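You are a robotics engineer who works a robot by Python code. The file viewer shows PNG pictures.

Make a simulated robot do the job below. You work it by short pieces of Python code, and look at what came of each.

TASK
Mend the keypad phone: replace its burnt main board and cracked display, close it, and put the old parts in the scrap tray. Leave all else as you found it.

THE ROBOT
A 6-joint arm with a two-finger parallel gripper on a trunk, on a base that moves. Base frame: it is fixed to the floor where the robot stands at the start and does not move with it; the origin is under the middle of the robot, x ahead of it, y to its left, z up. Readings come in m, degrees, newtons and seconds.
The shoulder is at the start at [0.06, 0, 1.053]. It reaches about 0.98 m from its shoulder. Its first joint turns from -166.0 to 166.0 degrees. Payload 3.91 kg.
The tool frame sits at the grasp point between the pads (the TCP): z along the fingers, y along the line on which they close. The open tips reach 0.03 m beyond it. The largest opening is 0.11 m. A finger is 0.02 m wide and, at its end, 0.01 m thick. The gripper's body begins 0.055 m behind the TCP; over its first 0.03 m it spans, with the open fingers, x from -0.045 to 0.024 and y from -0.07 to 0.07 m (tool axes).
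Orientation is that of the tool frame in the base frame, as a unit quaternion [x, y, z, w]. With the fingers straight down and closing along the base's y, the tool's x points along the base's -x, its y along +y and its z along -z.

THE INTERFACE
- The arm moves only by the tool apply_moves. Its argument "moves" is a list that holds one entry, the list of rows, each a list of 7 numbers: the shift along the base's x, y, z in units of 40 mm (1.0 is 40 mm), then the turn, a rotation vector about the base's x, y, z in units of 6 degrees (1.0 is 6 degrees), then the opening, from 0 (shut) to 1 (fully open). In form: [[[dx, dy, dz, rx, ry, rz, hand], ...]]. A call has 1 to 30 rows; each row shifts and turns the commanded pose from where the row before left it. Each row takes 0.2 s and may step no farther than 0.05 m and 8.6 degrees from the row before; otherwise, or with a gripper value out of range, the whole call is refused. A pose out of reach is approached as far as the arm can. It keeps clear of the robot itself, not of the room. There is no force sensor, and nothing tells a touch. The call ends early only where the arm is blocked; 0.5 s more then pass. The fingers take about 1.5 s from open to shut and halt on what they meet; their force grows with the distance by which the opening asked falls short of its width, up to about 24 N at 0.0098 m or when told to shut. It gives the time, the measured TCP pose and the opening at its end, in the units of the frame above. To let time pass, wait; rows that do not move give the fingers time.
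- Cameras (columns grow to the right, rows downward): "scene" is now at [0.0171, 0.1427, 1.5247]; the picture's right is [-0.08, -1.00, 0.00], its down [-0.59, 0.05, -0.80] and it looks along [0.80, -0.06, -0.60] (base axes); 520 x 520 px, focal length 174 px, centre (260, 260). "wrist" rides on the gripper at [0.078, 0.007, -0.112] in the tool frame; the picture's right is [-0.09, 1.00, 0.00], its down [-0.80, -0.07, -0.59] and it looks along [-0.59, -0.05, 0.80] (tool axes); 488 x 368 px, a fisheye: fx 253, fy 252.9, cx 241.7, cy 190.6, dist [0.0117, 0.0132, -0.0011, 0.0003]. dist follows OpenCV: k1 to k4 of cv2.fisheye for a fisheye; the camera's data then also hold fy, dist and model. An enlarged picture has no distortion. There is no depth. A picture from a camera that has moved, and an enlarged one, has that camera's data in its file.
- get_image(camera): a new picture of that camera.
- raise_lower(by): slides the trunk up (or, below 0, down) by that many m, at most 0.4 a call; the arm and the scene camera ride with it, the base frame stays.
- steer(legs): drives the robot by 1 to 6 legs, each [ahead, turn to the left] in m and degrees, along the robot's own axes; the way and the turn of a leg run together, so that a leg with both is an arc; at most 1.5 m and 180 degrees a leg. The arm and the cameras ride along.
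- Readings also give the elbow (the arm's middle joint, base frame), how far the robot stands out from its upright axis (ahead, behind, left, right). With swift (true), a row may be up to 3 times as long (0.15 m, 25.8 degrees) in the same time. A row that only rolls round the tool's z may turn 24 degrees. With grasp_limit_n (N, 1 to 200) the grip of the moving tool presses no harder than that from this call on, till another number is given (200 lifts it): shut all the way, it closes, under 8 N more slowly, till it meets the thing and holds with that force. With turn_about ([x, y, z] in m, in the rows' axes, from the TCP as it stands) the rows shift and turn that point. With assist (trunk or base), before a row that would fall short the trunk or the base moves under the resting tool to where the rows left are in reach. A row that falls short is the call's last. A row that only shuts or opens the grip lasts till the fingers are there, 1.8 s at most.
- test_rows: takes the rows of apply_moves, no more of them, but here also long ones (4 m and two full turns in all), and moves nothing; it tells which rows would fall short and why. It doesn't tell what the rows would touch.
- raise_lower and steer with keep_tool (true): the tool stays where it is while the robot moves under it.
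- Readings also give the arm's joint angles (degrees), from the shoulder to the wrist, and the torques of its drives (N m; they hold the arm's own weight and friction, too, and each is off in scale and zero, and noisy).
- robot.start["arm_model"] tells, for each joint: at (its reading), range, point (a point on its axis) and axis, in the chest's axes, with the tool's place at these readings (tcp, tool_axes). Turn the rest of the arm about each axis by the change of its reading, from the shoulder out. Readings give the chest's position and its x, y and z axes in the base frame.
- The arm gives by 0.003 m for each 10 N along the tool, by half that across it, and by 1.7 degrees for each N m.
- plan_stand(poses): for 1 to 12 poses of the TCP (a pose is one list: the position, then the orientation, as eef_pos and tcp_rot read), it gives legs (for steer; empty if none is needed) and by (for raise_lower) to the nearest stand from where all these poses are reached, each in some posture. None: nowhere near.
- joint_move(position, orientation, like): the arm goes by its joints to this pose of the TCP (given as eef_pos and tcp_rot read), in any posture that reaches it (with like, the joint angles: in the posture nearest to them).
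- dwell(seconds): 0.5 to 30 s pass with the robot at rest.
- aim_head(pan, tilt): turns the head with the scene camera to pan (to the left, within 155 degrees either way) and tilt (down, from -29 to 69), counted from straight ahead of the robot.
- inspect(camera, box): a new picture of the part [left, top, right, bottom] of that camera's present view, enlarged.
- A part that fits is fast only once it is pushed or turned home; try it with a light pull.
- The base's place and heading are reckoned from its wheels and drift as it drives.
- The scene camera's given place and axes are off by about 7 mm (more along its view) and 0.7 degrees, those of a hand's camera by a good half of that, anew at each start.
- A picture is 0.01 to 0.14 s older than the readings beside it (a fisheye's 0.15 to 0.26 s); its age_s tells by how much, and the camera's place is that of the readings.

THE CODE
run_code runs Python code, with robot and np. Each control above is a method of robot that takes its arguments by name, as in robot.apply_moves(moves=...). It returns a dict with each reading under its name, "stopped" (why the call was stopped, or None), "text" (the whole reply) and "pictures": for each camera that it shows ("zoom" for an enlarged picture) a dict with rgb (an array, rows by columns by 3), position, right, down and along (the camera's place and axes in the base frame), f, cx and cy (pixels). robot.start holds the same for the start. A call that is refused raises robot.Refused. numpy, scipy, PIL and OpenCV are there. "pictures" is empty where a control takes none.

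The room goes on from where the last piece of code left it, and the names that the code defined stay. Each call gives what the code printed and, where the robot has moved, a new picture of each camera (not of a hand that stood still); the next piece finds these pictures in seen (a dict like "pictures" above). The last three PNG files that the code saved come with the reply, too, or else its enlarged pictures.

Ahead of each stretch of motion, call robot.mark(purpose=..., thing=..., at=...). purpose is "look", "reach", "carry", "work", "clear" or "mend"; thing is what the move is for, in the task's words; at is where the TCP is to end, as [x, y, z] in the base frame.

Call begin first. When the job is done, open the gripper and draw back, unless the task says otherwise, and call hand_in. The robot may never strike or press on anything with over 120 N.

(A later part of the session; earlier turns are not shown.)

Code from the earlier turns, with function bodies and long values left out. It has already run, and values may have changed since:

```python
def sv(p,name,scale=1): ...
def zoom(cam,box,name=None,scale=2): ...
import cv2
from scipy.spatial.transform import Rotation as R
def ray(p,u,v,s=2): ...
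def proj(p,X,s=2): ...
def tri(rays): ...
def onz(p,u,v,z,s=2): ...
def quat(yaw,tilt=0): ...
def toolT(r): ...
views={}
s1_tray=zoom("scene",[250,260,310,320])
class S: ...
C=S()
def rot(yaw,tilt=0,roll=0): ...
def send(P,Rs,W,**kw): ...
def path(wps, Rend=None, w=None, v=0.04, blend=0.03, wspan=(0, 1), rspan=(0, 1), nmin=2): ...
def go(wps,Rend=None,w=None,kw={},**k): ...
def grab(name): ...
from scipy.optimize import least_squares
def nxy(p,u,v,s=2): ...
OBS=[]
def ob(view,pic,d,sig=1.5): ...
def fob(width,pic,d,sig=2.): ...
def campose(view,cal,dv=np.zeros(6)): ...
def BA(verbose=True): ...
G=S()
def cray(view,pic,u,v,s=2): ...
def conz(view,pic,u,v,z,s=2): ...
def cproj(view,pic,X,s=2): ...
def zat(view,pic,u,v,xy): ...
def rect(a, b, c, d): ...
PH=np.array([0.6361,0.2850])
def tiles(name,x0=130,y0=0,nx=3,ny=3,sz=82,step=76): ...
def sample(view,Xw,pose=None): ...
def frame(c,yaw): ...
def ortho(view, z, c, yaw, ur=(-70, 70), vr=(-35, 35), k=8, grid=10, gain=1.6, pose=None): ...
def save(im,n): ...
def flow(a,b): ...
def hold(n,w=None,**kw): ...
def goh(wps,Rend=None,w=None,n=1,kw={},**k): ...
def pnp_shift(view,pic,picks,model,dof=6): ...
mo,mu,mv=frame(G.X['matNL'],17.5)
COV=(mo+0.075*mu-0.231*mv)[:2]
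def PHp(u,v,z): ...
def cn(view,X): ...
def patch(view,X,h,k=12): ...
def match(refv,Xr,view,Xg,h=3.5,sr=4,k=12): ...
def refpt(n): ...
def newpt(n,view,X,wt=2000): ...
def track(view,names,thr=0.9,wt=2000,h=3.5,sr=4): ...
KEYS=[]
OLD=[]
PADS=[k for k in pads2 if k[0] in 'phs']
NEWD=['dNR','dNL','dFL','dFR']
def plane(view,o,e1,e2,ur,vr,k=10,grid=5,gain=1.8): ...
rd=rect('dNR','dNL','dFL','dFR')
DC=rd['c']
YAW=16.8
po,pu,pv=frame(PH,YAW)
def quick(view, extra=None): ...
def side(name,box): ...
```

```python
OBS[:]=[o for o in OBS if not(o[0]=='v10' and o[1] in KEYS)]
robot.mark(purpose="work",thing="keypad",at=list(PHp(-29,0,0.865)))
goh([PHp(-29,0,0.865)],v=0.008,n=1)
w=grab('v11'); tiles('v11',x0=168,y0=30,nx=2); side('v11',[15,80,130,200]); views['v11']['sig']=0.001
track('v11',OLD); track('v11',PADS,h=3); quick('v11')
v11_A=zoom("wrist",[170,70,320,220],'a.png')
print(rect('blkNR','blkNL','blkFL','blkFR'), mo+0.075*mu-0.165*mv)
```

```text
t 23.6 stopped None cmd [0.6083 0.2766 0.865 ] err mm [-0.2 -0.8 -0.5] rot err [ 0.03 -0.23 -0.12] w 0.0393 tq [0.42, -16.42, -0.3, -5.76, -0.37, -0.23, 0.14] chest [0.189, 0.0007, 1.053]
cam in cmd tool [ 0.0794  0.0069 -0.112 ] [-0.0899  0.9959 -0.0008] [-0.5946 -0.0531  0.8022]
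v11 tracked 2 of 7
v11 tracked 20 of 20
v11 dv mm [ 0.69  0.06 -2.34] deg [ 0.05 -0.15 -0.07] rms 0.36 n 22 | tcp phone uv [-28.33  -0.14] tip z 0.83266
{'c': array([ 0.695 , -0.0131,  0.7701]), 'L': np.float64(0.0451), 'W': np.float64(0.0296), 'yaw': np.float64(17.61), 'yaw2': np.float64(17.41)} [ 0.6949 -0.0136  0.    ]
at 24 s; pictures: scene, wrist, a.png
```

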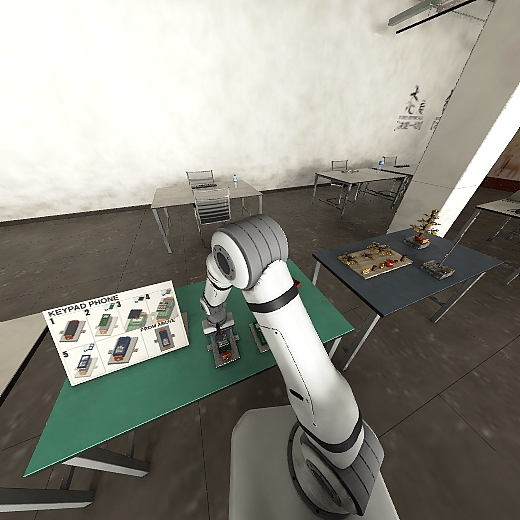

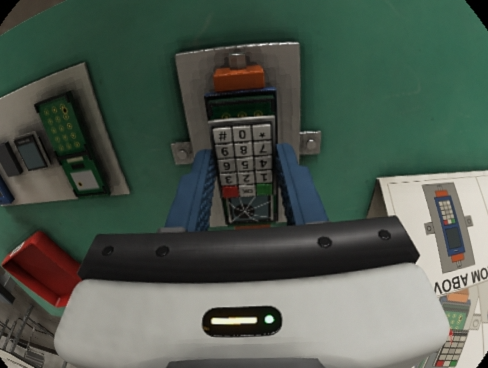

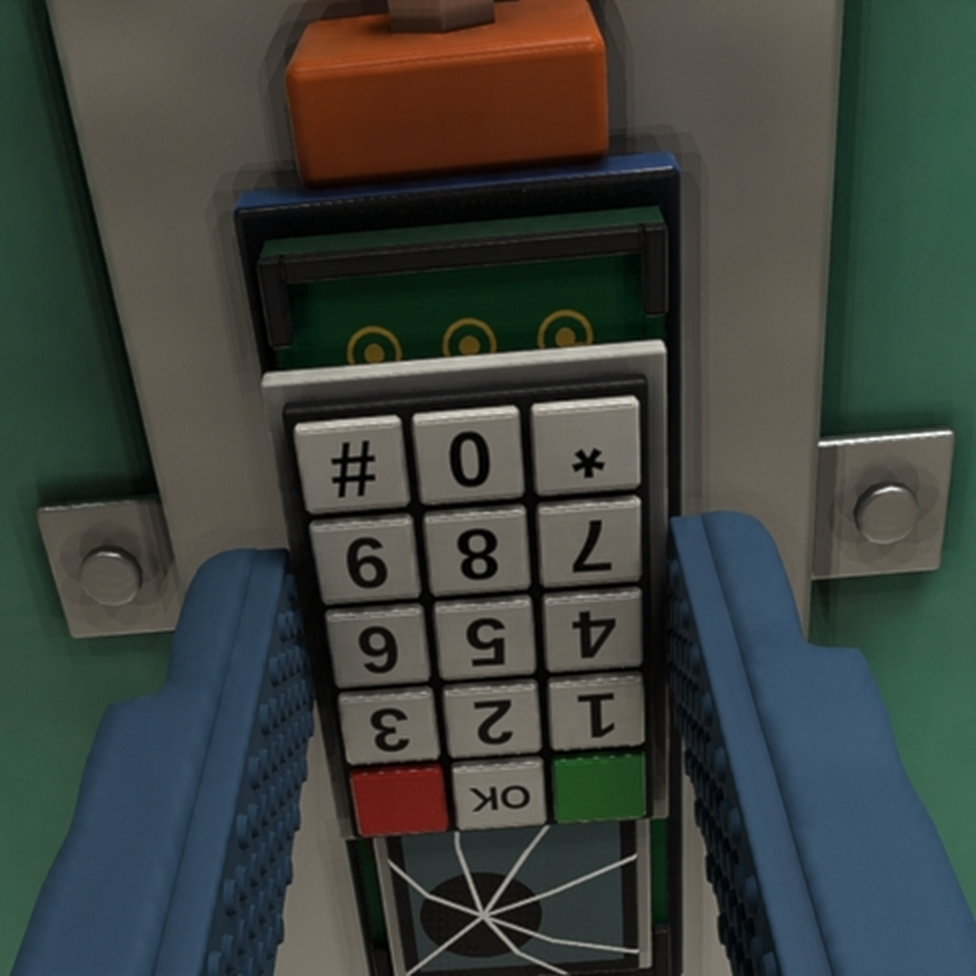

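```python
views['v11']['sig']=0.003; views['v3']['sig']=0.003; views['v2']['sig']=0.002
BLK=np.array([0.695,-0.0133])
def place(wps,zs,Rend=None,w=None,kw={},**k):
    P,Rs,W=path(wps,Rend,w,**k)
    P+=[np.array([*P[-1][:2],z]) for z in zs]; Rs+=[Rs[-1]]*len(zs); W+=[W[-1]]*len(zs)
    return send(P,Rs,W,**kw)
robot.mark(purpose="carry",thing="keypad",at=[*BLK,0.8013])
place([[*BLK,0.858],[*BLK,0.81]],(0.8055,0.8028,0.8013,0.8013,0.8013),rot(17.5),blend=0.045)
w=grab('v12'); tiles('v12',x0=168,y0=30,nx=2); side('v12',[330,50,470,230]); views['v12']['sig']=0.001
track('v12',PADS+NEWD,h=3); quick('v12')
v12_A=zoom("wrist",[100,50,380,240],'a.png')
```

```text
t 27.1 stopped None cmd [ 0.695  -0.0133  0.8013] err mm [-1.5 -0.5  0.7] rot err [-0.02  0.11  0.11] w 0.0393 tq [1.29, -16.74, -0.21, -4.95, -0.33, -0.22, 0.08] chest [0.189, 0.0008, 1.0531]
cam in cmd tool [ 0.0789  0.0058 -0.1126] [-0.0842  0.9965 -0.0002] [-0.5951 -0.0501  0.8021]
v12 tracked 20 of 24
v12 dv mm [ 0.34 -1.03  0.16] deg [ 0.07 -0.05  0.3 ] rms 0.15 n 20 | tcp phone uv [ -29.8  -303.68] tip z 0.77146
at 27 s; pictures: scene, wrist, a.png
```

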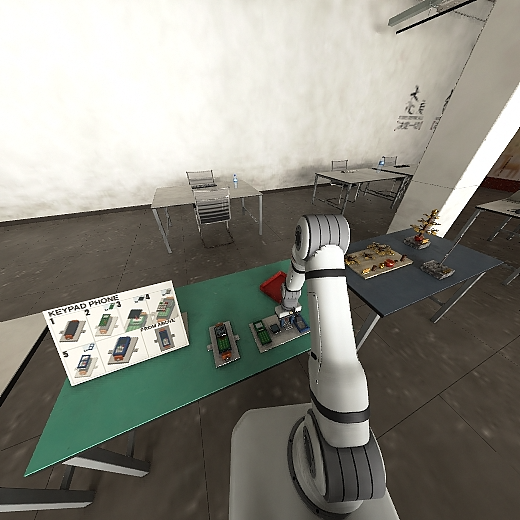

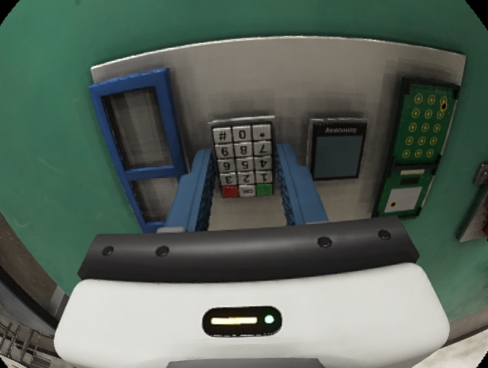

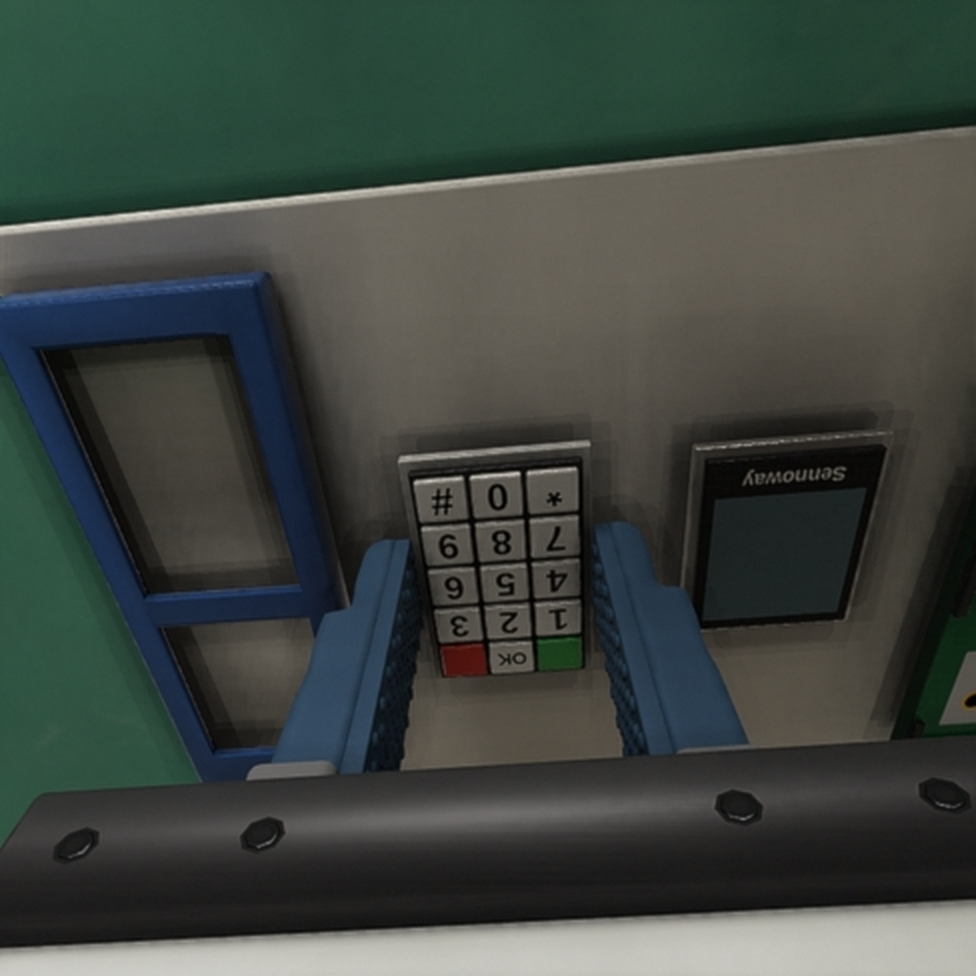

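```python
robot.mark(purpose="clear",thing="keypad",at=[*BLK,0.83])
hold(1,0.048)
w=grab('v12b'); tiles('v12b',x0=168,y0=80,nx=2,ny=2); side('v12b',[330,50,470,230])
DU=27.5
robot.mark(purpose="reach",thing="cracked display",at=list(PHp(DU,0,0.8365)))
place([[*BLK,0.87],PHp(DU,0,0.885),PHp(DU,0,0.85)],(0.844,0.84,0.8378,0.8366,0.8366,0.8366),rot(YAW),0.045,blend=0.04,wspan=(0.3,0.6))
w=grab('v13'); tiles('v13',x0=168,y0=0,nx=2); side('v13',[0,50,115,190]); views['v13']['sig']=0.001
track('v13',OLD); track('v13',PADS,h=3); quick('v13')
v13_A=zoom("wrist",[150,20,340,210],'a.png')
```

```text
t 27.9 stopped None cmd [ 0.695  -0.0133  0.8013] err mm [-1.2 -0.7  0.1] rot err [-0.02  0.11  0.11] w 0.048 tq [1.2, -18.48, -0.5, -4.99, -0.36, -0.19, 0.19] chest [0.1892, 0.0007, 1.053]
cam in cmd tool [ 0.0774  0.0043 -0.1103] [-0.0844  0.9964  0.0005] [-0.5941 -0.0507  0.8028]
t 32.0 stopped None cmd [0.6624 0.2929 0.8366] err mm [-0.1 -1.  -0.7] rot err [-0.16  0.32 -0.  ] w 0.0452 tq [0.88, -19.46, -0.25, -6.11, -0.23, -0.29, 0.09] chest [0.1892, 0.0008, 1.053]
cam in cmd tool [ 0.0767  0.0052 -0.1128] [-0.0893  0.9961  0.0026] [-0.5891 -0.0549  0.8062]
v13 tracked 6 of 7
v13 tracked 20 of 20
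v13 dv mm [ 0.88 -0.34 -0.72] deg [-0.06  0.25 -0.06] rms 0.67 n 26 | tcp phone uv [28.24 -0.58] tip z 0.80588
at 32 s; pictures: scene, wrist, a.png
```

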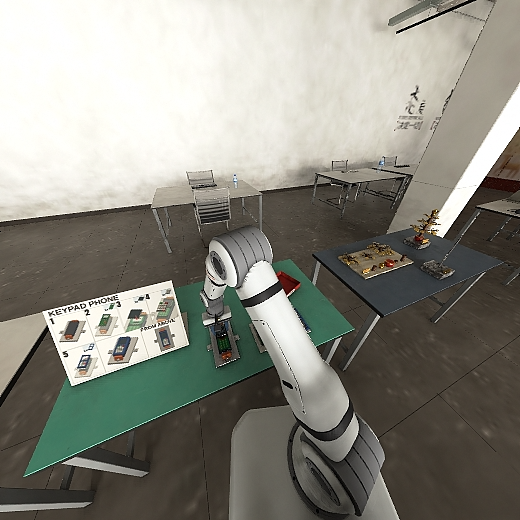

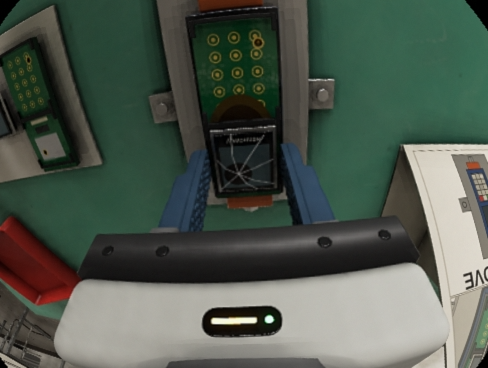

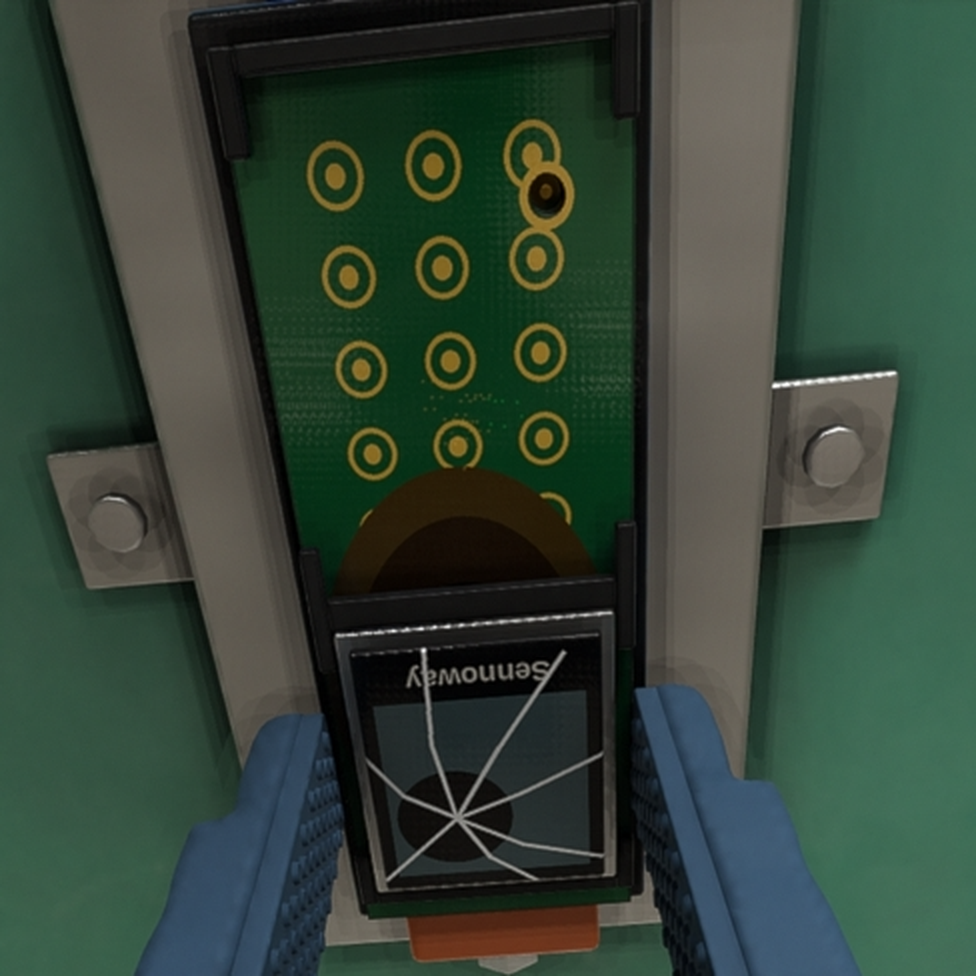

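```python
def patchT(view,X,Rm,h,k=12):
    U=(-h+(np.arange(int(2*h*k))+0.5)/k)/1000
    im=sample(view,X+U[None,:,None]*Rm[:,0]-U[:,None,None]*Rm[:,1])
    return cv2.GaussianBlur((255*(cv2.cvtColor(im,cv2.COLOR_RGB2GRAY)/255.)**(1/1.3)).astype('f4'),(0,0),1.2)
def Rz(a): return R.from_euler('z',a,degrees=True).as_matrix()
class Part:
    def __init__(s,view,c,yaw,pts,h=3): s.view=view; s.c=np.array(c,float); s.R=Rz(yaw); s.L=np.array(pts,float)/1000; s.h=h; s.T=[patchT(view,s.c+s.R@l,s.R,h) for l in s.L]
def fitpart(pt,view,c,yaw,dof=6,sr=4,thr=0.88,it=3,k=12,use=None,zfix=False,quiet=False):
    c=np.array(c,float); Rm=Rz(yaw) if np.isscalar(yaw) else yaw
    cc,Rc=campose(view,G.cal,G.dv.get(view,np.zeros(6)))
    for _ in range(it):
        L=[];xy=[]
        for n,(l,T) in enumerate(zip(pt.L,pt.T)):
            if use is not None and n not in use: continue
            X=c+Rm@l; I=patchT(view,X,Rm,pt.h+sr); m=cv2.matchTemplate(I,T,cv2.TM_CCOEFF_NORMED); j,i=np.unravel_index(m.argmax(),m.shape)
            if not(0<i<m.shape[1]-1 and 0<j<m.shape[0]-1) or m[j,i]<thr: continue
            di=0.5*(m[j,i-1]-m[j,i+1])/(m[j,i-1]-2*m[j,i]+m[j,i+1]); dj=0.5*(m[j-1,i]-m[j+1,i])/(m[j-1,i]-2*m[j,i]+m[j+1,i])
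            L.append(l); xy.append(cn(view,X+Rm@np.array([(i+di)/k-sr,-((j+dj)/k-sr),0])/1000))
        if len(L)<3: print('too few',len(L)); return None
        L=np.array(L);xy=np.array(xy)
        def T_(x):
            rv=np.r_[x[4:6],x[3]] if dof==6 else np.r_[0,0,x[3]]
            return c+x[:3]*np.array([1,1,0 if zfix else 1]),R.from_rotvec(rv).as_matrix()@Rm
        def f(x):
            c2,R2=T_(x); q=(c2+L@R2.T-cc)@Rc; return np.r_[((q[:,:2]/q[:,2:]-xy)*2000).ravel(),x[2]*1]
        s=least_squares(f,np.zeros(dof),x_scale=1e-3,loss='soft_l1',f_scale=1); c,Rm=T_(s.x); sr=min(sr,1.5)
    e=R.from_matrix(Rm).as_euler('ZYX',degrees=True)
    if not quiet: print(view,'part c',np.round(c,5),'phone uv',np.round([(c-po)@pu*1000,(c-po)@pv*1000],2),'yaw,pitch,roll',np.round(e,2),'n',len(L),'rms',round(np.sqrt((s.fun**2).mean()),2))
    return c,Rm
def toolpose(view):
    d=G.dv.get(view,np.zeros(6)); V=views[view]; return V['p']+d[:3],R.from_rotvec(d[3:]).as_matrix()@V['R'].as_matrix()
def inhand(view,cR):
    p,Rt=toolpose(view); Rt=Rt@np.diag([-1,1,-1.]); l=Rt.T@(cR[0]-p); Rl=Rt.T@cR[1]
    print('  in hand (ahead,left,up) mm',np.round(l*1000,2),'ypr',np.round(R.from_matrix(Rl).as_euler('ZYX',degrees=True),2)); return l,Rl
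for v in ('v9','v10','v12','v13'): views[v]['sig']=0.001
BA(False)
dd=G.X['p41']-G.X['p01']; BY=np.degrees(np.arctan2(dd[1],dd[0]))
BC=G.X['p21']+Rz(BY)@np.array([0.02735,0,0])
bl=[(Rz(BY).T@(refpt(n)-BC))*1000*np.array([1,1,0]) for n in PADS]+[np.array(x) for x in [(7.1,11.3,0),(7.1,-11.3,0),(20.3,9,0),(20.3,-9,0)]]
board=Part('v2',BC,BY,bl)
print('new board',BC,BY)
oldB=fitpart(board,'v13',PHp(0,0,0.8058),YAW)
oldB4=fitpart(board,'v13',PHp(0,0,0.8058),YAW,dof=4)
rd=rect('dNR','dNL','dFL','dFR'); DY=(rd['yaw']+rd['yaw2'])/2; DC=rd['c']+Rz(DY)@np.array([-0.0032,0,0])
disp=Part('v2',DC,DY,[(-12.2,-15.6,0),(-12.2,15.6,0),(18.6,15.6,0),(18.6,-15.6,0),(-15,8,0),(-15,3,0),(-15,-3,0),(-15,-8,0)],h=2.5)
print('new display',DC,DY)
oldD=fitpart(disp,'v13',PHp(27.7,0,0.8108),YAW,dof=4,thr=0.7)
robot.mark(purpose="reach",thing="cracked display",at=list(C.p))
hold(2,0.0,grasp_limit_n=15)
w=grab('v14'); tiles('v14',x0=168,y0=0,nx=2); side('v14',[0,50,115,190])
v14_A=zoom("wrist",[180,100,310,220],'a.png')
```

```text
cal mm [ 3.7135 -2.0541 -1.9737] deg [ 0.0115 -0.1075  0.0441] finger [9.7053 0.8752] sd [0.4038 0.3038 0.6184] [0.0868 0.0844 0.0613]
v0 [ 3.57  1.14 -0.41] [ 0.06  0.01 -0.02]
v1 [0.52 0.03 0.09] [-0.04  0.05  0.08]
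v10 [ 0.01  0.24 -0.24] [ 0.05 -0.1  -0.04]
v11 [ 0.55  0.1  -2.04] [ 0.05 -0.12 -0.06]
v12 [ 0.22 -0.69  0.32] [ 0.02 -0.03  0.26]
v13 [ 0.66 -0.27 -0.4 ] [-0.06  0.29 -0.04]
v2 [-0.1   1.47 -0.58] [ 0.3   0.05 -0.08]
v3 [-0.23 -0.23  2.45] [-0.13  0.02 -0.05]
v4 [-0.93  0.22 -0.59] [-0.02  0.05 -0.32]
v6 [-0.29  0.24 -0.79] [ 0.05 -0.02  0.09]
v7 [ 0.21 -0.14  0.38] [-0.14  0.08 -0.04]
v8 [-0.98 -0.35  1.54] [ 0.07 -0.08 -0.05]
v9 [-0.24  0.08  0.14] [ 0.06 -0.11 -0.05]
rms 0.34562150989714174 1.114126563920827 bad []
new board [0.6619 0.1075 0.7776] 17.791846158913547
v13 part c [0.6349 0.2846 0.8059] phone uv [-1.3   0.02] yaw,pitch,roll [16.82  0.39  0.06] n 12 rms 0.14
v13 part c [0.6349 0.2846 0.806 ] phone uv [-1.3   0.02] yaw,pitch,roll [16.82  0.    0.  ] n 12 rms 0.18
new display [0.6731 0.0433 0.7768] 17.75
v13 part c [0.6623 0.2928 0.8117] phone uv [27.31 -0.14] yaw,pitch,roll [16.52  0.    0.  ] n 6 rms 0.83
t 33.0 stopped None cmd [0.6624 0.2929 0.8366] err mm [-0.  -0.9 -0.8] rot err [-0.28  0.31 -0.12] w 0.0394 tq [0.97, -19.36, -0.21, -6.63, -0.27, -0.24, 0.12] chest [0.1891, 0.0007, 1.053]
cam in cmd tool [ 0.0766  0.0053 -0.1126] [-0.0894  0.9961  0.0032] [-0.5888 -0.0554  0.8063]
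at 33 s; pictures: scene, wrist, a.png
```

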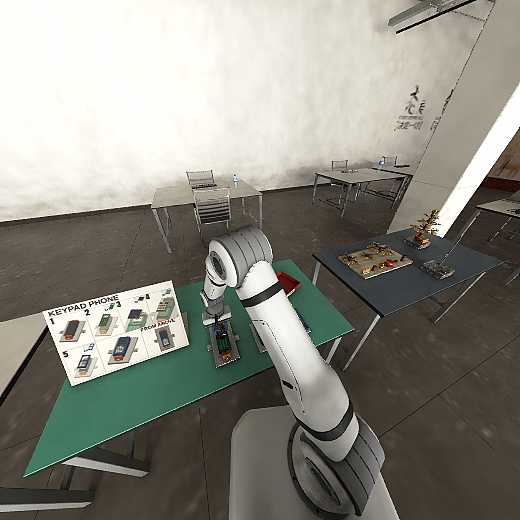

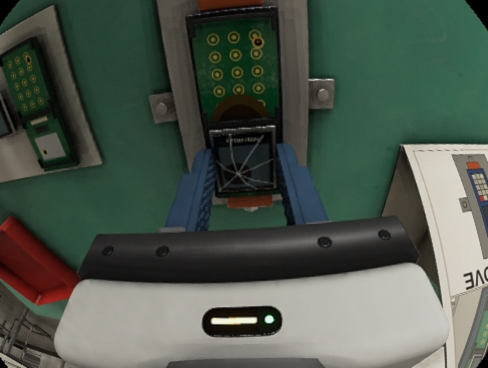

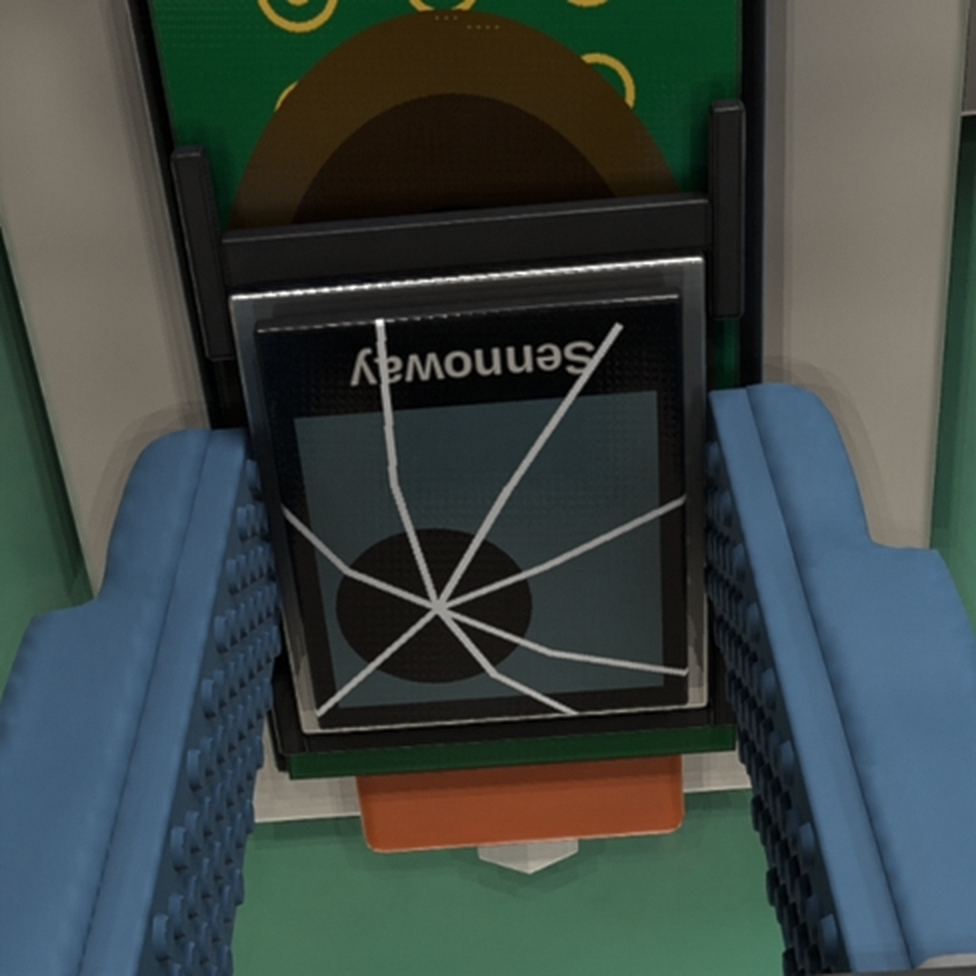

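```python
robot.mark(purpose="work",thing="cracked display",at=list(PHp(DU,0,0.868)))
goh([PHp(DU,0,0.868)],v=0.008,n=1)
w=grab('v15'); tiles('v15',x0=168,y0=0,nx=2); side('v15',[0,50,115,190]); views['v15']['sig']=0.003
track('v15',PADS,h=3); quick('v15')
v15_A=zoom("wrist",[150,20,340,210],'a.png')
v15_T=zoom("wrist",[0,180,130,310],'b.png')
sv(s1_tray,'c.png',2)
fitpart(board,'v15',oldB4[0],oldB4[1],dof=4)
```

```text
t 34.6 stopped None cmd [0.6624 0.2929 0.868 ] err mm [-0.1 -2.2  0.8] rot err [-0.16  0.32 -0.  ] w 0.0394 tq [1.38, -18.93, -0.02, -6.55, -0.26, -0.21, 0.14] chest [0.1892, 0.0007, 1.053]
cam in cmd tool [ 0.0784  0.0052 -0.1128] [-0.0897  0.996   0.0005] [-0.5884 -0.0534  0.8068]
v15 tracked 20 of 20
v15 dv mm [ 0.12 -0.58 -1.08] deg [-0.08  0.28 -0.02] rms 0.14 n 20 | tcp phone uv [27.44 -0.59] tip z 0.83692
v15 part c [0.6349 0.2845 0.8059] phone uv [-1.32 -0.17] yaw,pitch,roll [16.81  0.    0.  ] n 12 rms 0.16
at 35 s; pictures: scene, wrist, a.png, b.png, c.png
```

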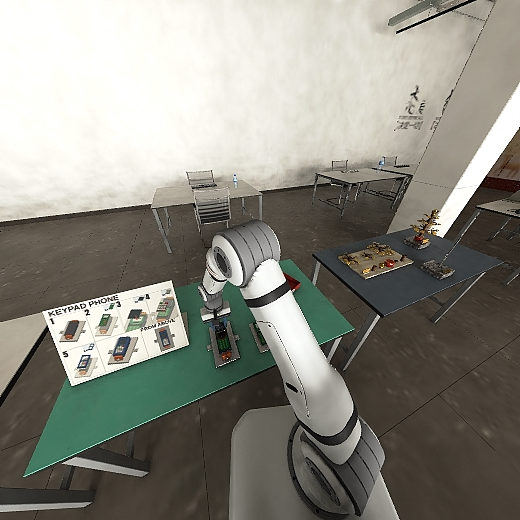

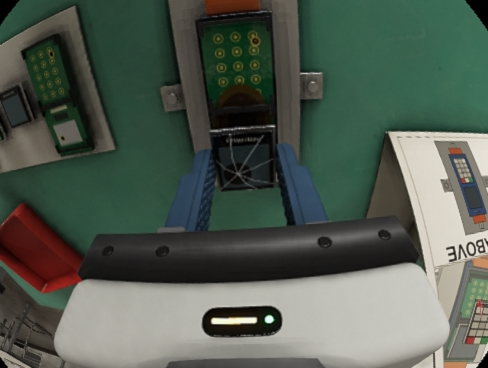

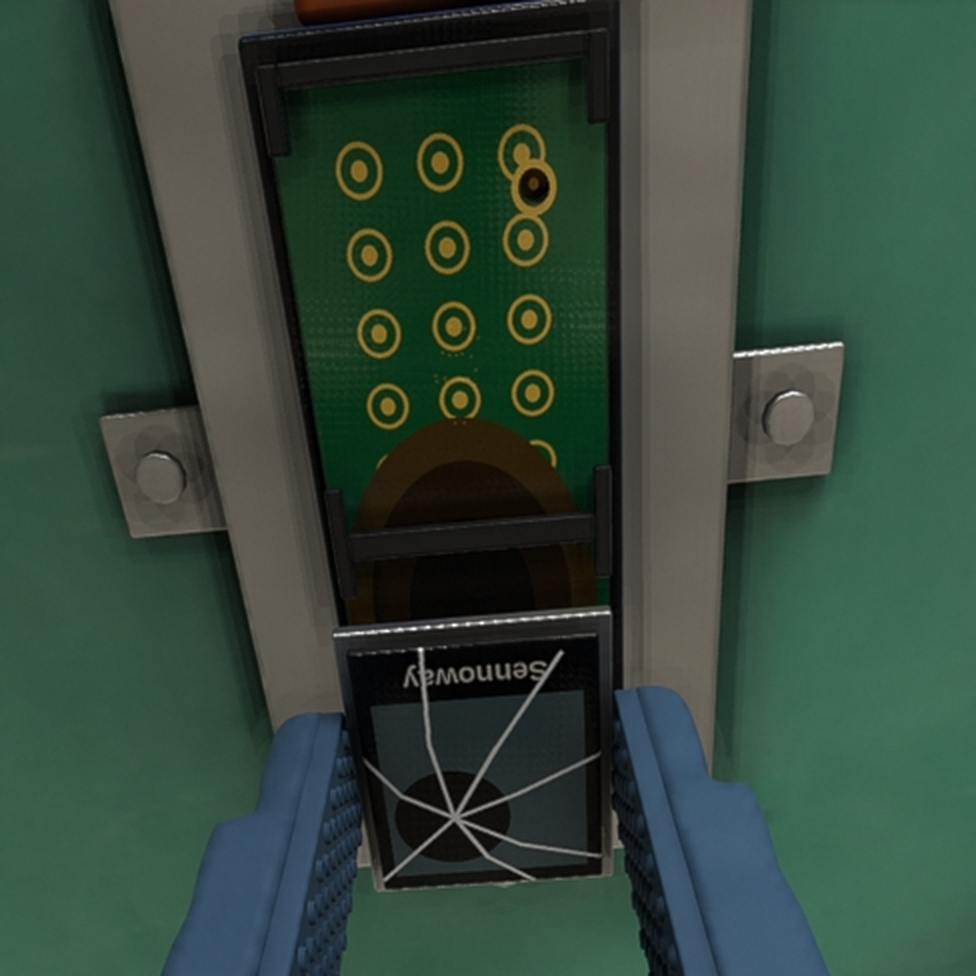

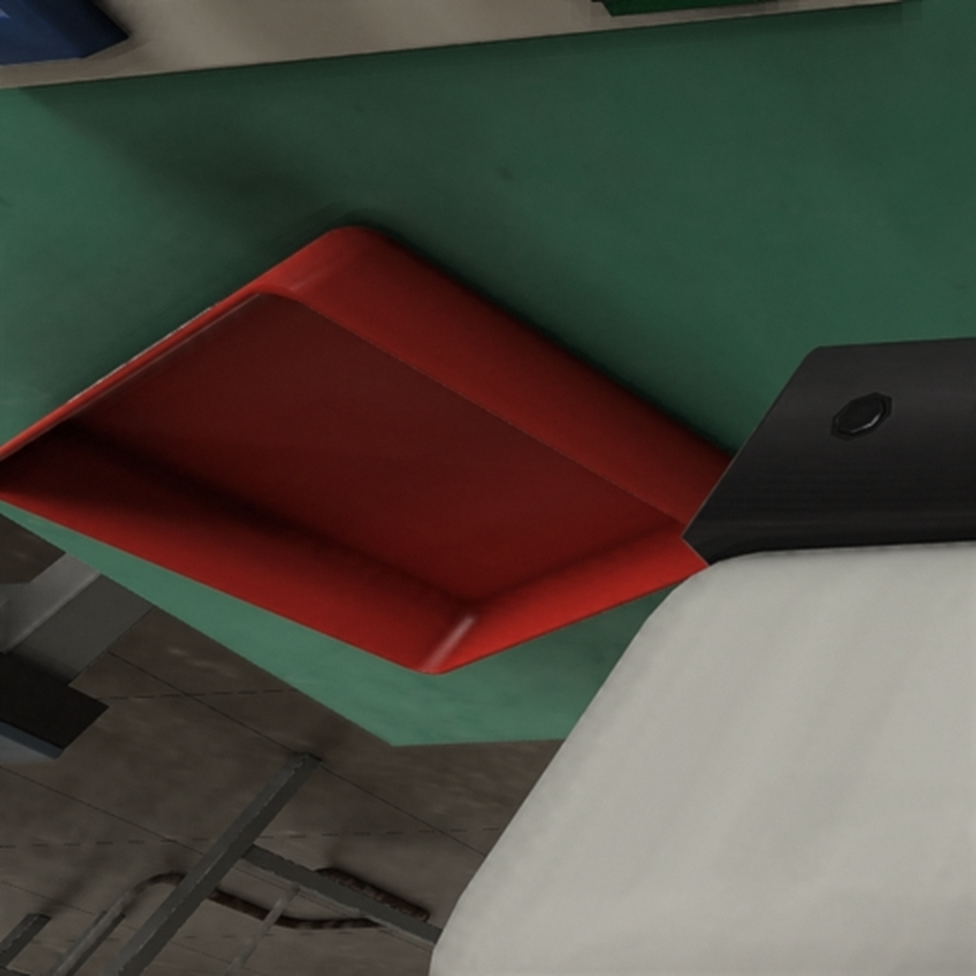

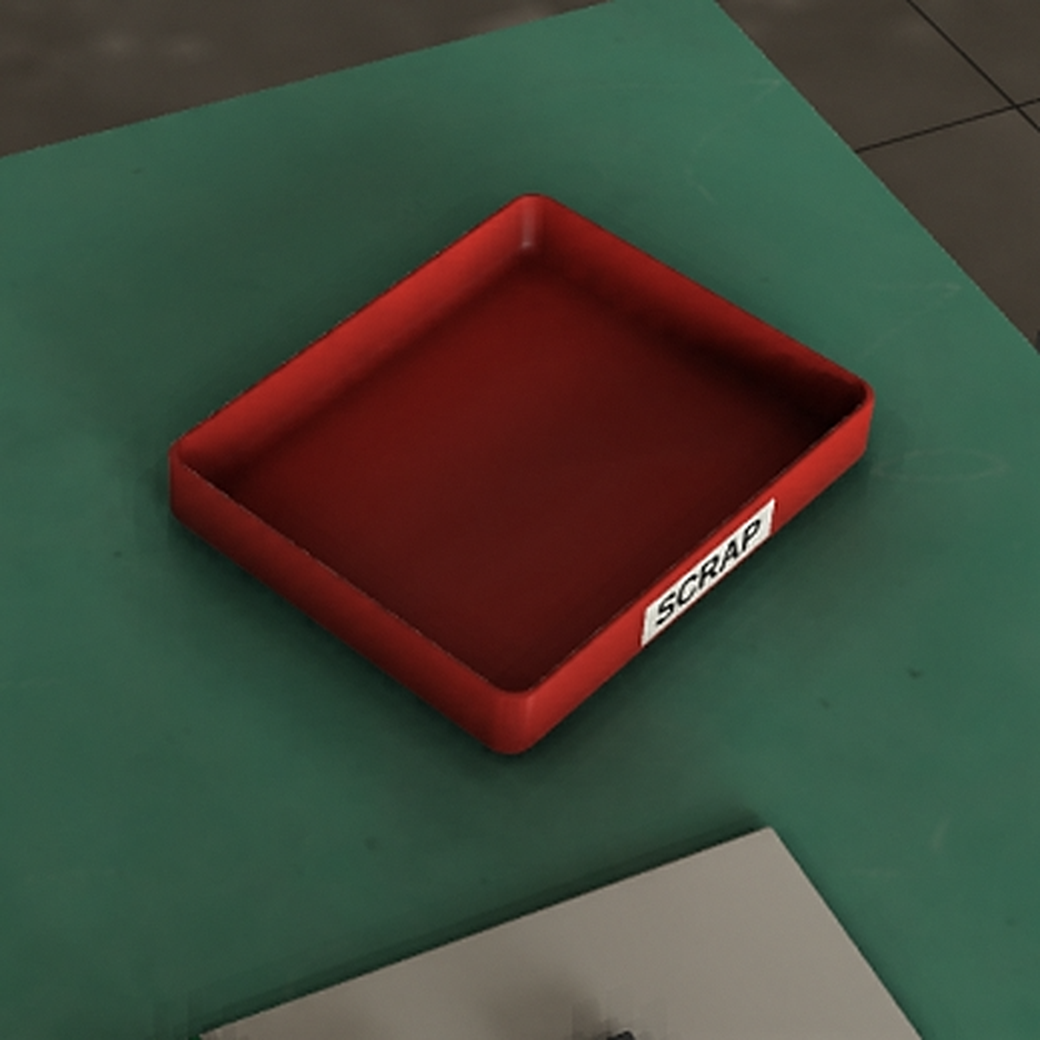

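```python
matFR=G.X['matFL']-0.26*mv
off=matFR-onz(s1_tray,770,828,matFR[2]); print('scene offset',off)
def sray(u,v):
    o,d=ray(s1_tray,u,v); return o+off,d
print('near rim',tri([sray(515,694),cray('v15',v15_T,268,291)]),'near foot',tri([sray(511,754),cray('v15',v15_T,352,226)]),'far rim',tri([sray(532,194),cray('v15',v15_T,428,674)]))
print('table far corner',conz('v15',v15_T,393,745,0.76))
for h in (0.79,0.795):
    Tr=np.array([onz(s1_tray,*q,h)+off for q in [(515,700),(166,453),(532,188),(879,390)]]); print(Tr,Tr.mean(0))
    print(np.linalg.norm(np.diff(Tr[[0,1,2,3,0]],axis=0),axis=1),np.degrees(np.arctan2(*(Tr[1]-Tr[0]+Tr[2]-Tr[3])[[1,0]])),np.degrees(np.arctan2(*(Tr[1]-Tr[2]+Tr[0]-Tr[3])[[1,0]])))
```

```text
scene offset [ 0.0072  0.0054 -0.    ]
near rim (array([ 0.8301, -0.0058,  0.7901]), [0.0003, 0.0003]) near foot (array([ 0.8287, -0.0062,  0.7632]), [0.0003, 0.0003]) far rim (array([ 1.067 , -0.0524,  0.7906]), [0.0007, 0.0007])
table far corner [ 1.2384 -0.1561  0.76  ]
[[ 0.8274 -0.0055  0.79  ]
 [ 0.9426  0.0944  0.79  ]
 [ 1.0703 -0.0534  0.79  ]
 [ 0.9536 -0.1547  0.79  ]] [ 0.9484 -0.0298  0.79  ]
[0.1525 0.1953 0.1546 0.1954] 40.93583183353375 130.538308988847
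[[ 0.8232 -0.0045  0.795 ]
 [ 0.9376  0.0948  0.795 ]
 [ 1.0645 -0.052   0.795 ]
 [ 0.9485 -0.1526  0.795 ]] [ 0.9434 -0.0286  0.795 ]
[0.1514 0.194  0.1535 0.1941] 40.93583183353374 130.53830898884704
at 35 s; pictures: none, as the robot has not moved
```

```python
to,tu,tv=frame([0.9484,-0.0298],40.7)
TD=(to-0.015*tu-0.042*tv)[:2]
robot.mark(purpose="carry",thing="cracked display",at=[*TD,0.7945])
place([[*TD,0.868],[*TD,0.805]],(0.7995,0.796,0.7945,0.7945),rot(40.7),blend=0.05,rspan=(0,0.8))
w=grab('v16'); side('v16',[330,0,488,200])
v16_A=zoom("wrist",[90,0,488,260],'a.png')
s16=zoom("scene",[250,260,310,320],'b.png')
```

```text
t 39.1 stopped None cmd [ 0.9644 -0.0714  0.7945] err mm [-1.3  0.2 -1.2] rot err [-0.07 -0.15 -0.2 ] w 0.0394 tq [0.81, -26.68, -0.12, -7.68, -0.37, -0.11, 0.09] chest [0.1892, 0.0007, 1.0531]
cam in cmd tool [ 0.0779  0.0074 -0.1099] [-0.0927  0.9957  0.0033] [-0.5931 -0.0579  0.8031]
at 39 s; pictures: scene, wrist, a.png, b.png
```

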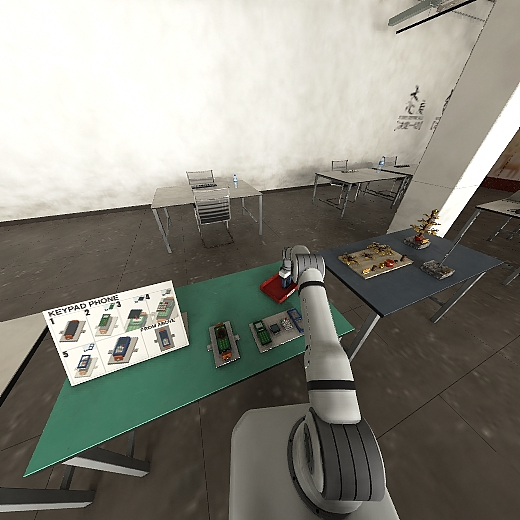

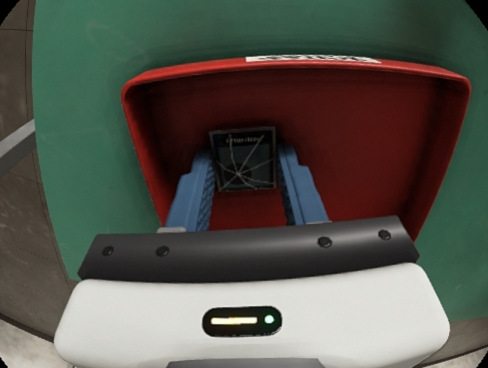

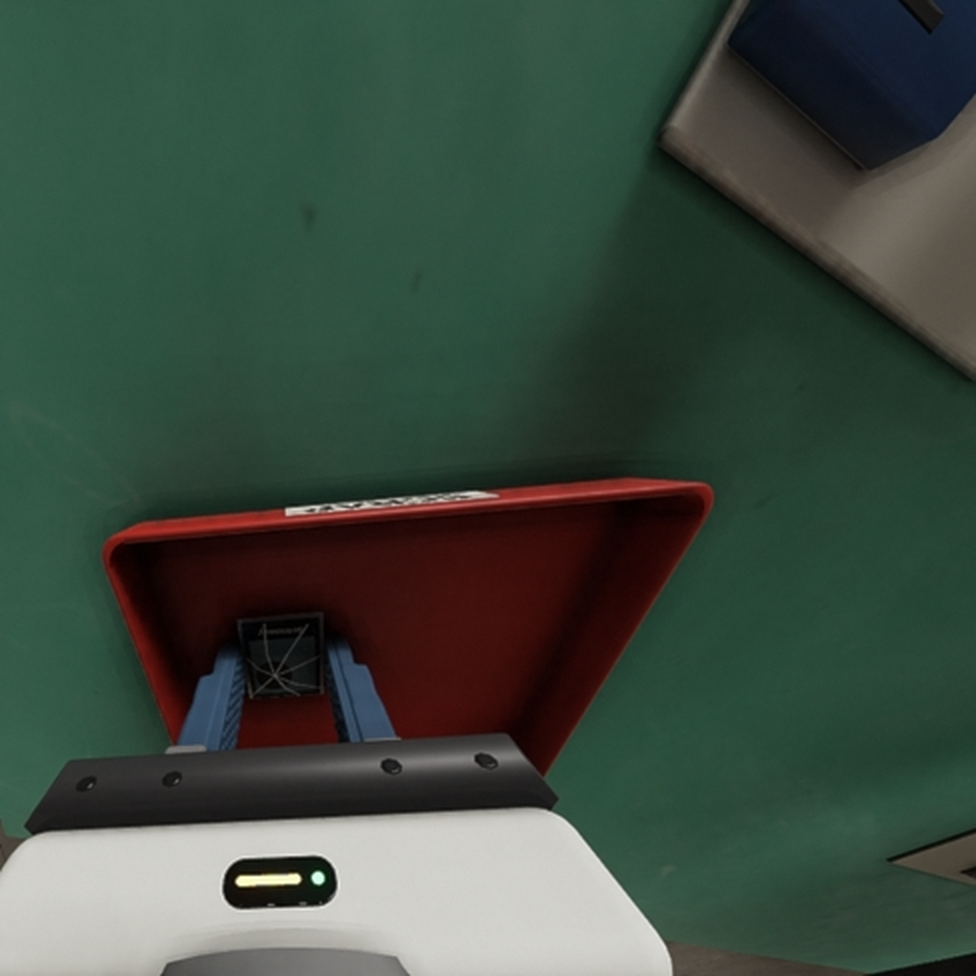

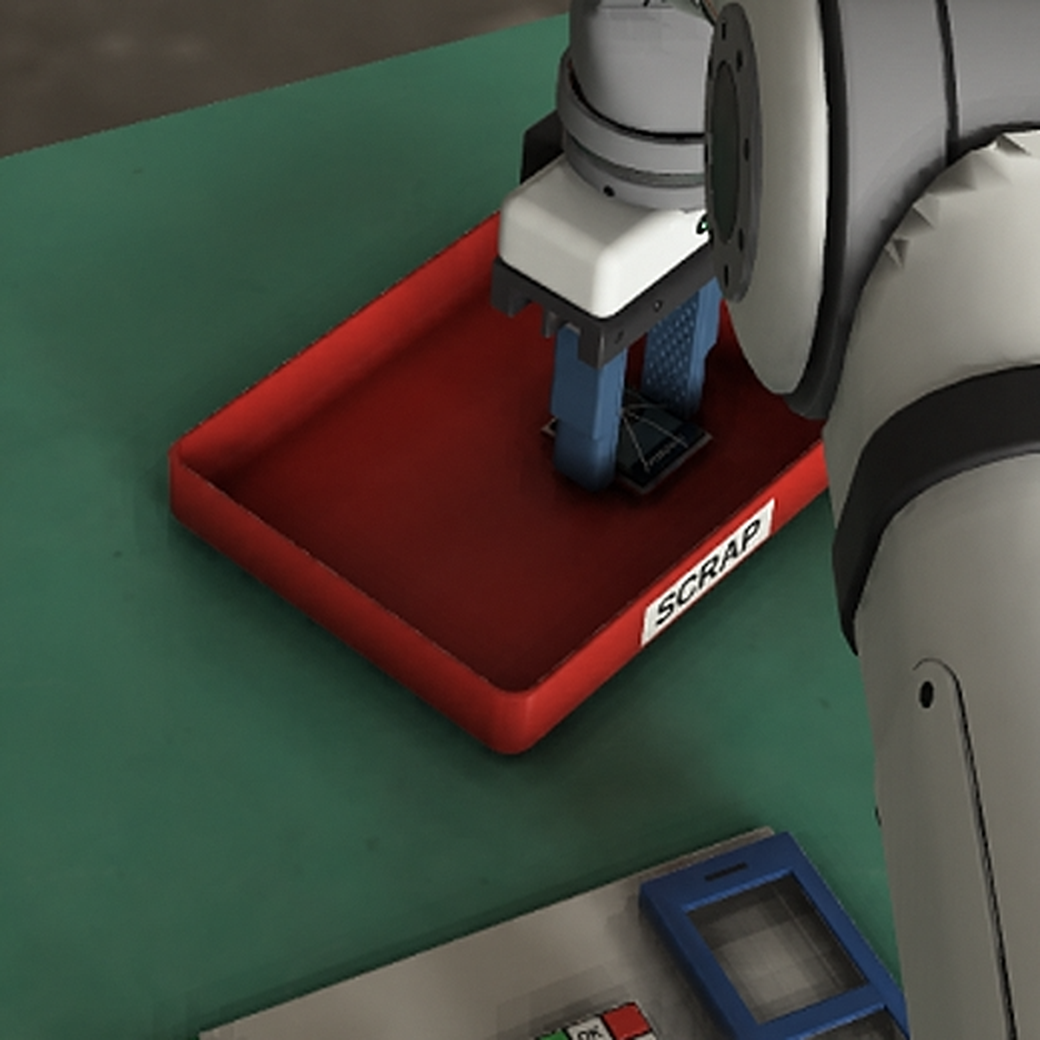

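```python
robot.mark(purpose="clear",thing="cracked display",at=[*TD,0.85])
hold(1,0.053)
w=grab('v16b'); v16b=zoom("wrist",[180,100,310,220],'b.png')
BU=-1.3
robot.mark(purpose="reach",thing="burnt main board",at=list(PHp(BU,0,0.8315)))
place([[*TD,0.885],PHp(BU,0,0.885),PHp(BU,0,0.845)],(0.839,0.835,0.8327,0.8315,0.8315,0.8315),rot(YAW),0.053,blend=0.04,rspan=(0.15,0.85))
w=grab('v17'); tiles('v17',x0=168,y0=10,nx=2); side('v17',[0,60,115,200]); views['v17']['sig']=0.001
track('v17',PADS,h=3); quick('v17')
v17_A=zoom("wrist",[150,40,340,230],'a.png')
inhand('v17',fitpart(board,'v17',oldB4[0],oldB4[1],dof=4))
```

```text
t 39.9 stopped None cmd [ 0.9644 -0.0714  0.7945] err mm [-1.2  0.2 -1.5] rot err [-0.11 -0.04 -0.1 ] w 0.0532 tq [1.17, -25.74, 0.09, -8.26, -0.17, -0.18, 0.06] chest [0.1891, 0.0007, 1.053]
cam in cmd tool [ 0.0784  0.0067 -0.1108] [-0.0893  0.9961  0.0023] [-0.5931 -0.0551  0.8033]
t 45.2 stopped None cmd [0.6349 0.2846 0.8315] err mm [-0.5 -0.1 -1.2] rot err [-0.23 -0.03  0.11] w 0.0532 tq [0.76, -18.79, -0.39, -5.96, -0.21, -0.22, 0.11] chest [0.1891, 0.0008, 1.053]
cam in cmd tool [ 0.078   0.0068 -0.1103] [-0.0851  0.9964  0.0038] [-0.5936 -0.0538  0.803 ]
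v17 tracked 20 of 20
v17 dv mm [ 0.07  1.18 -0.69] deg [-0.13  0.05  0.14] rms 0.08 n 20 | tcp phone uv [-0.89  1.11] tip z 0.80081
v17 part c [0.6351 0.2846 0.8058] phone uv [-1.04 -0.14] yaw,pitch,roll [16.76  0.    0.  ] n 14 rms 0.35
  in hand (ahead,left,up) mm [ -0.11  -1.2  -25.  ] ypr [-0.18 -0.09  0.11]
at 45 s; pictures: scene, wrist, b.png, a.png
```

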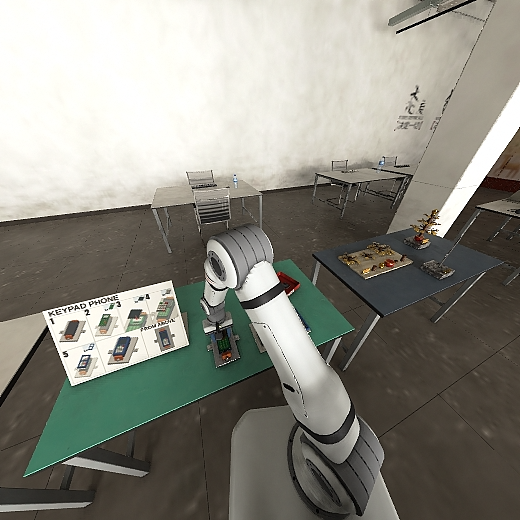

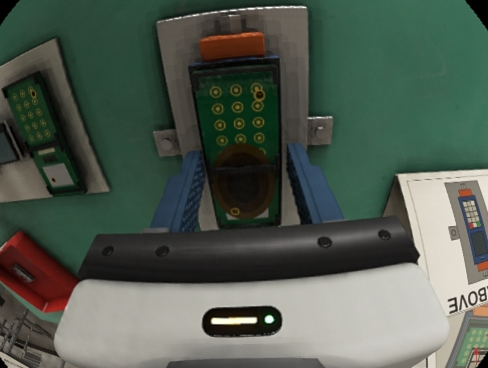

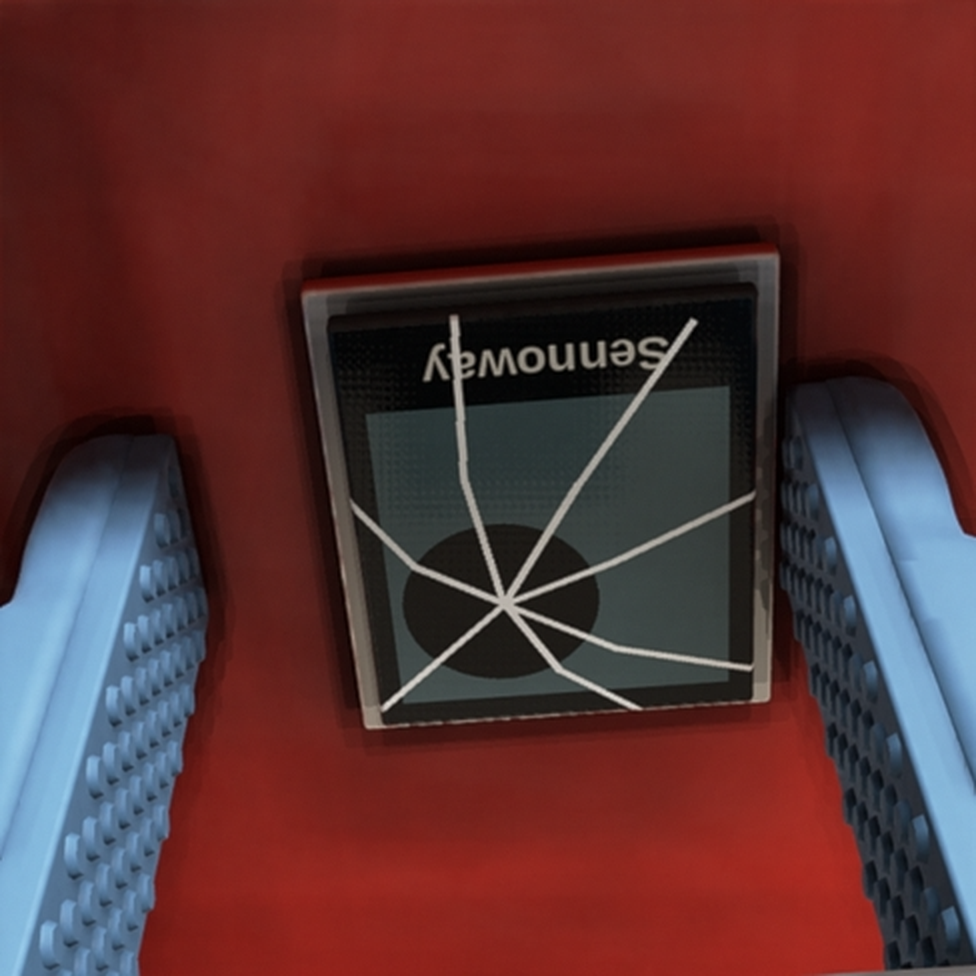

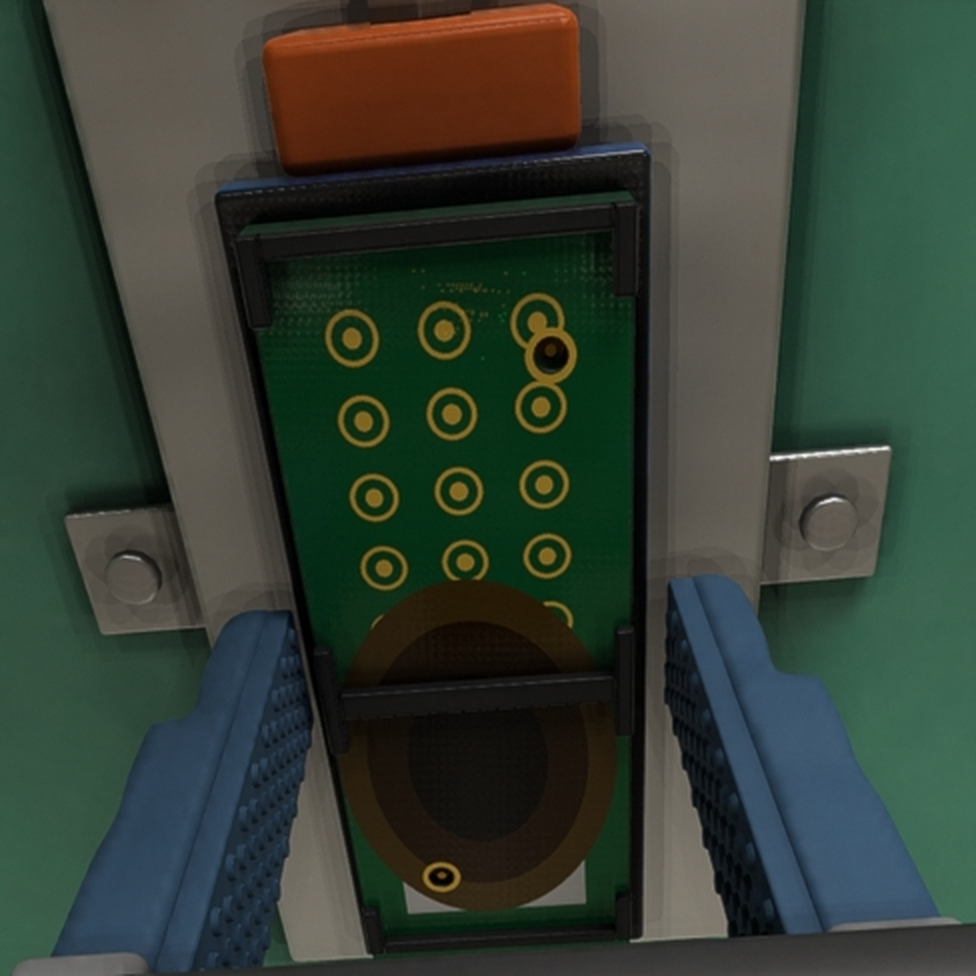

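```python
zoom("wrist",[0,220,110,320],'a.png')
G.dv['v12b']=G.dv['v12'].copy(); G.dv['v7b']=G.dv['v7'].copy()
save(np.hstack([np.vstack([ortho(v,0.777,BLK,17.5,ur=(-40,40),vr=(-32,32),k=7) for v in ('v12','v12b')]),np.vstack([ortho(v,0.7745,COV,17.5,ur=(-70,50),vr=(-32,32),k=7) for v in ('v7','v7b')])]),'b.png')
zoom("wrist",[0,40,130,210],'c.png')
```

```text
at 45 s; pictures: a.png, b.png, c.png
```

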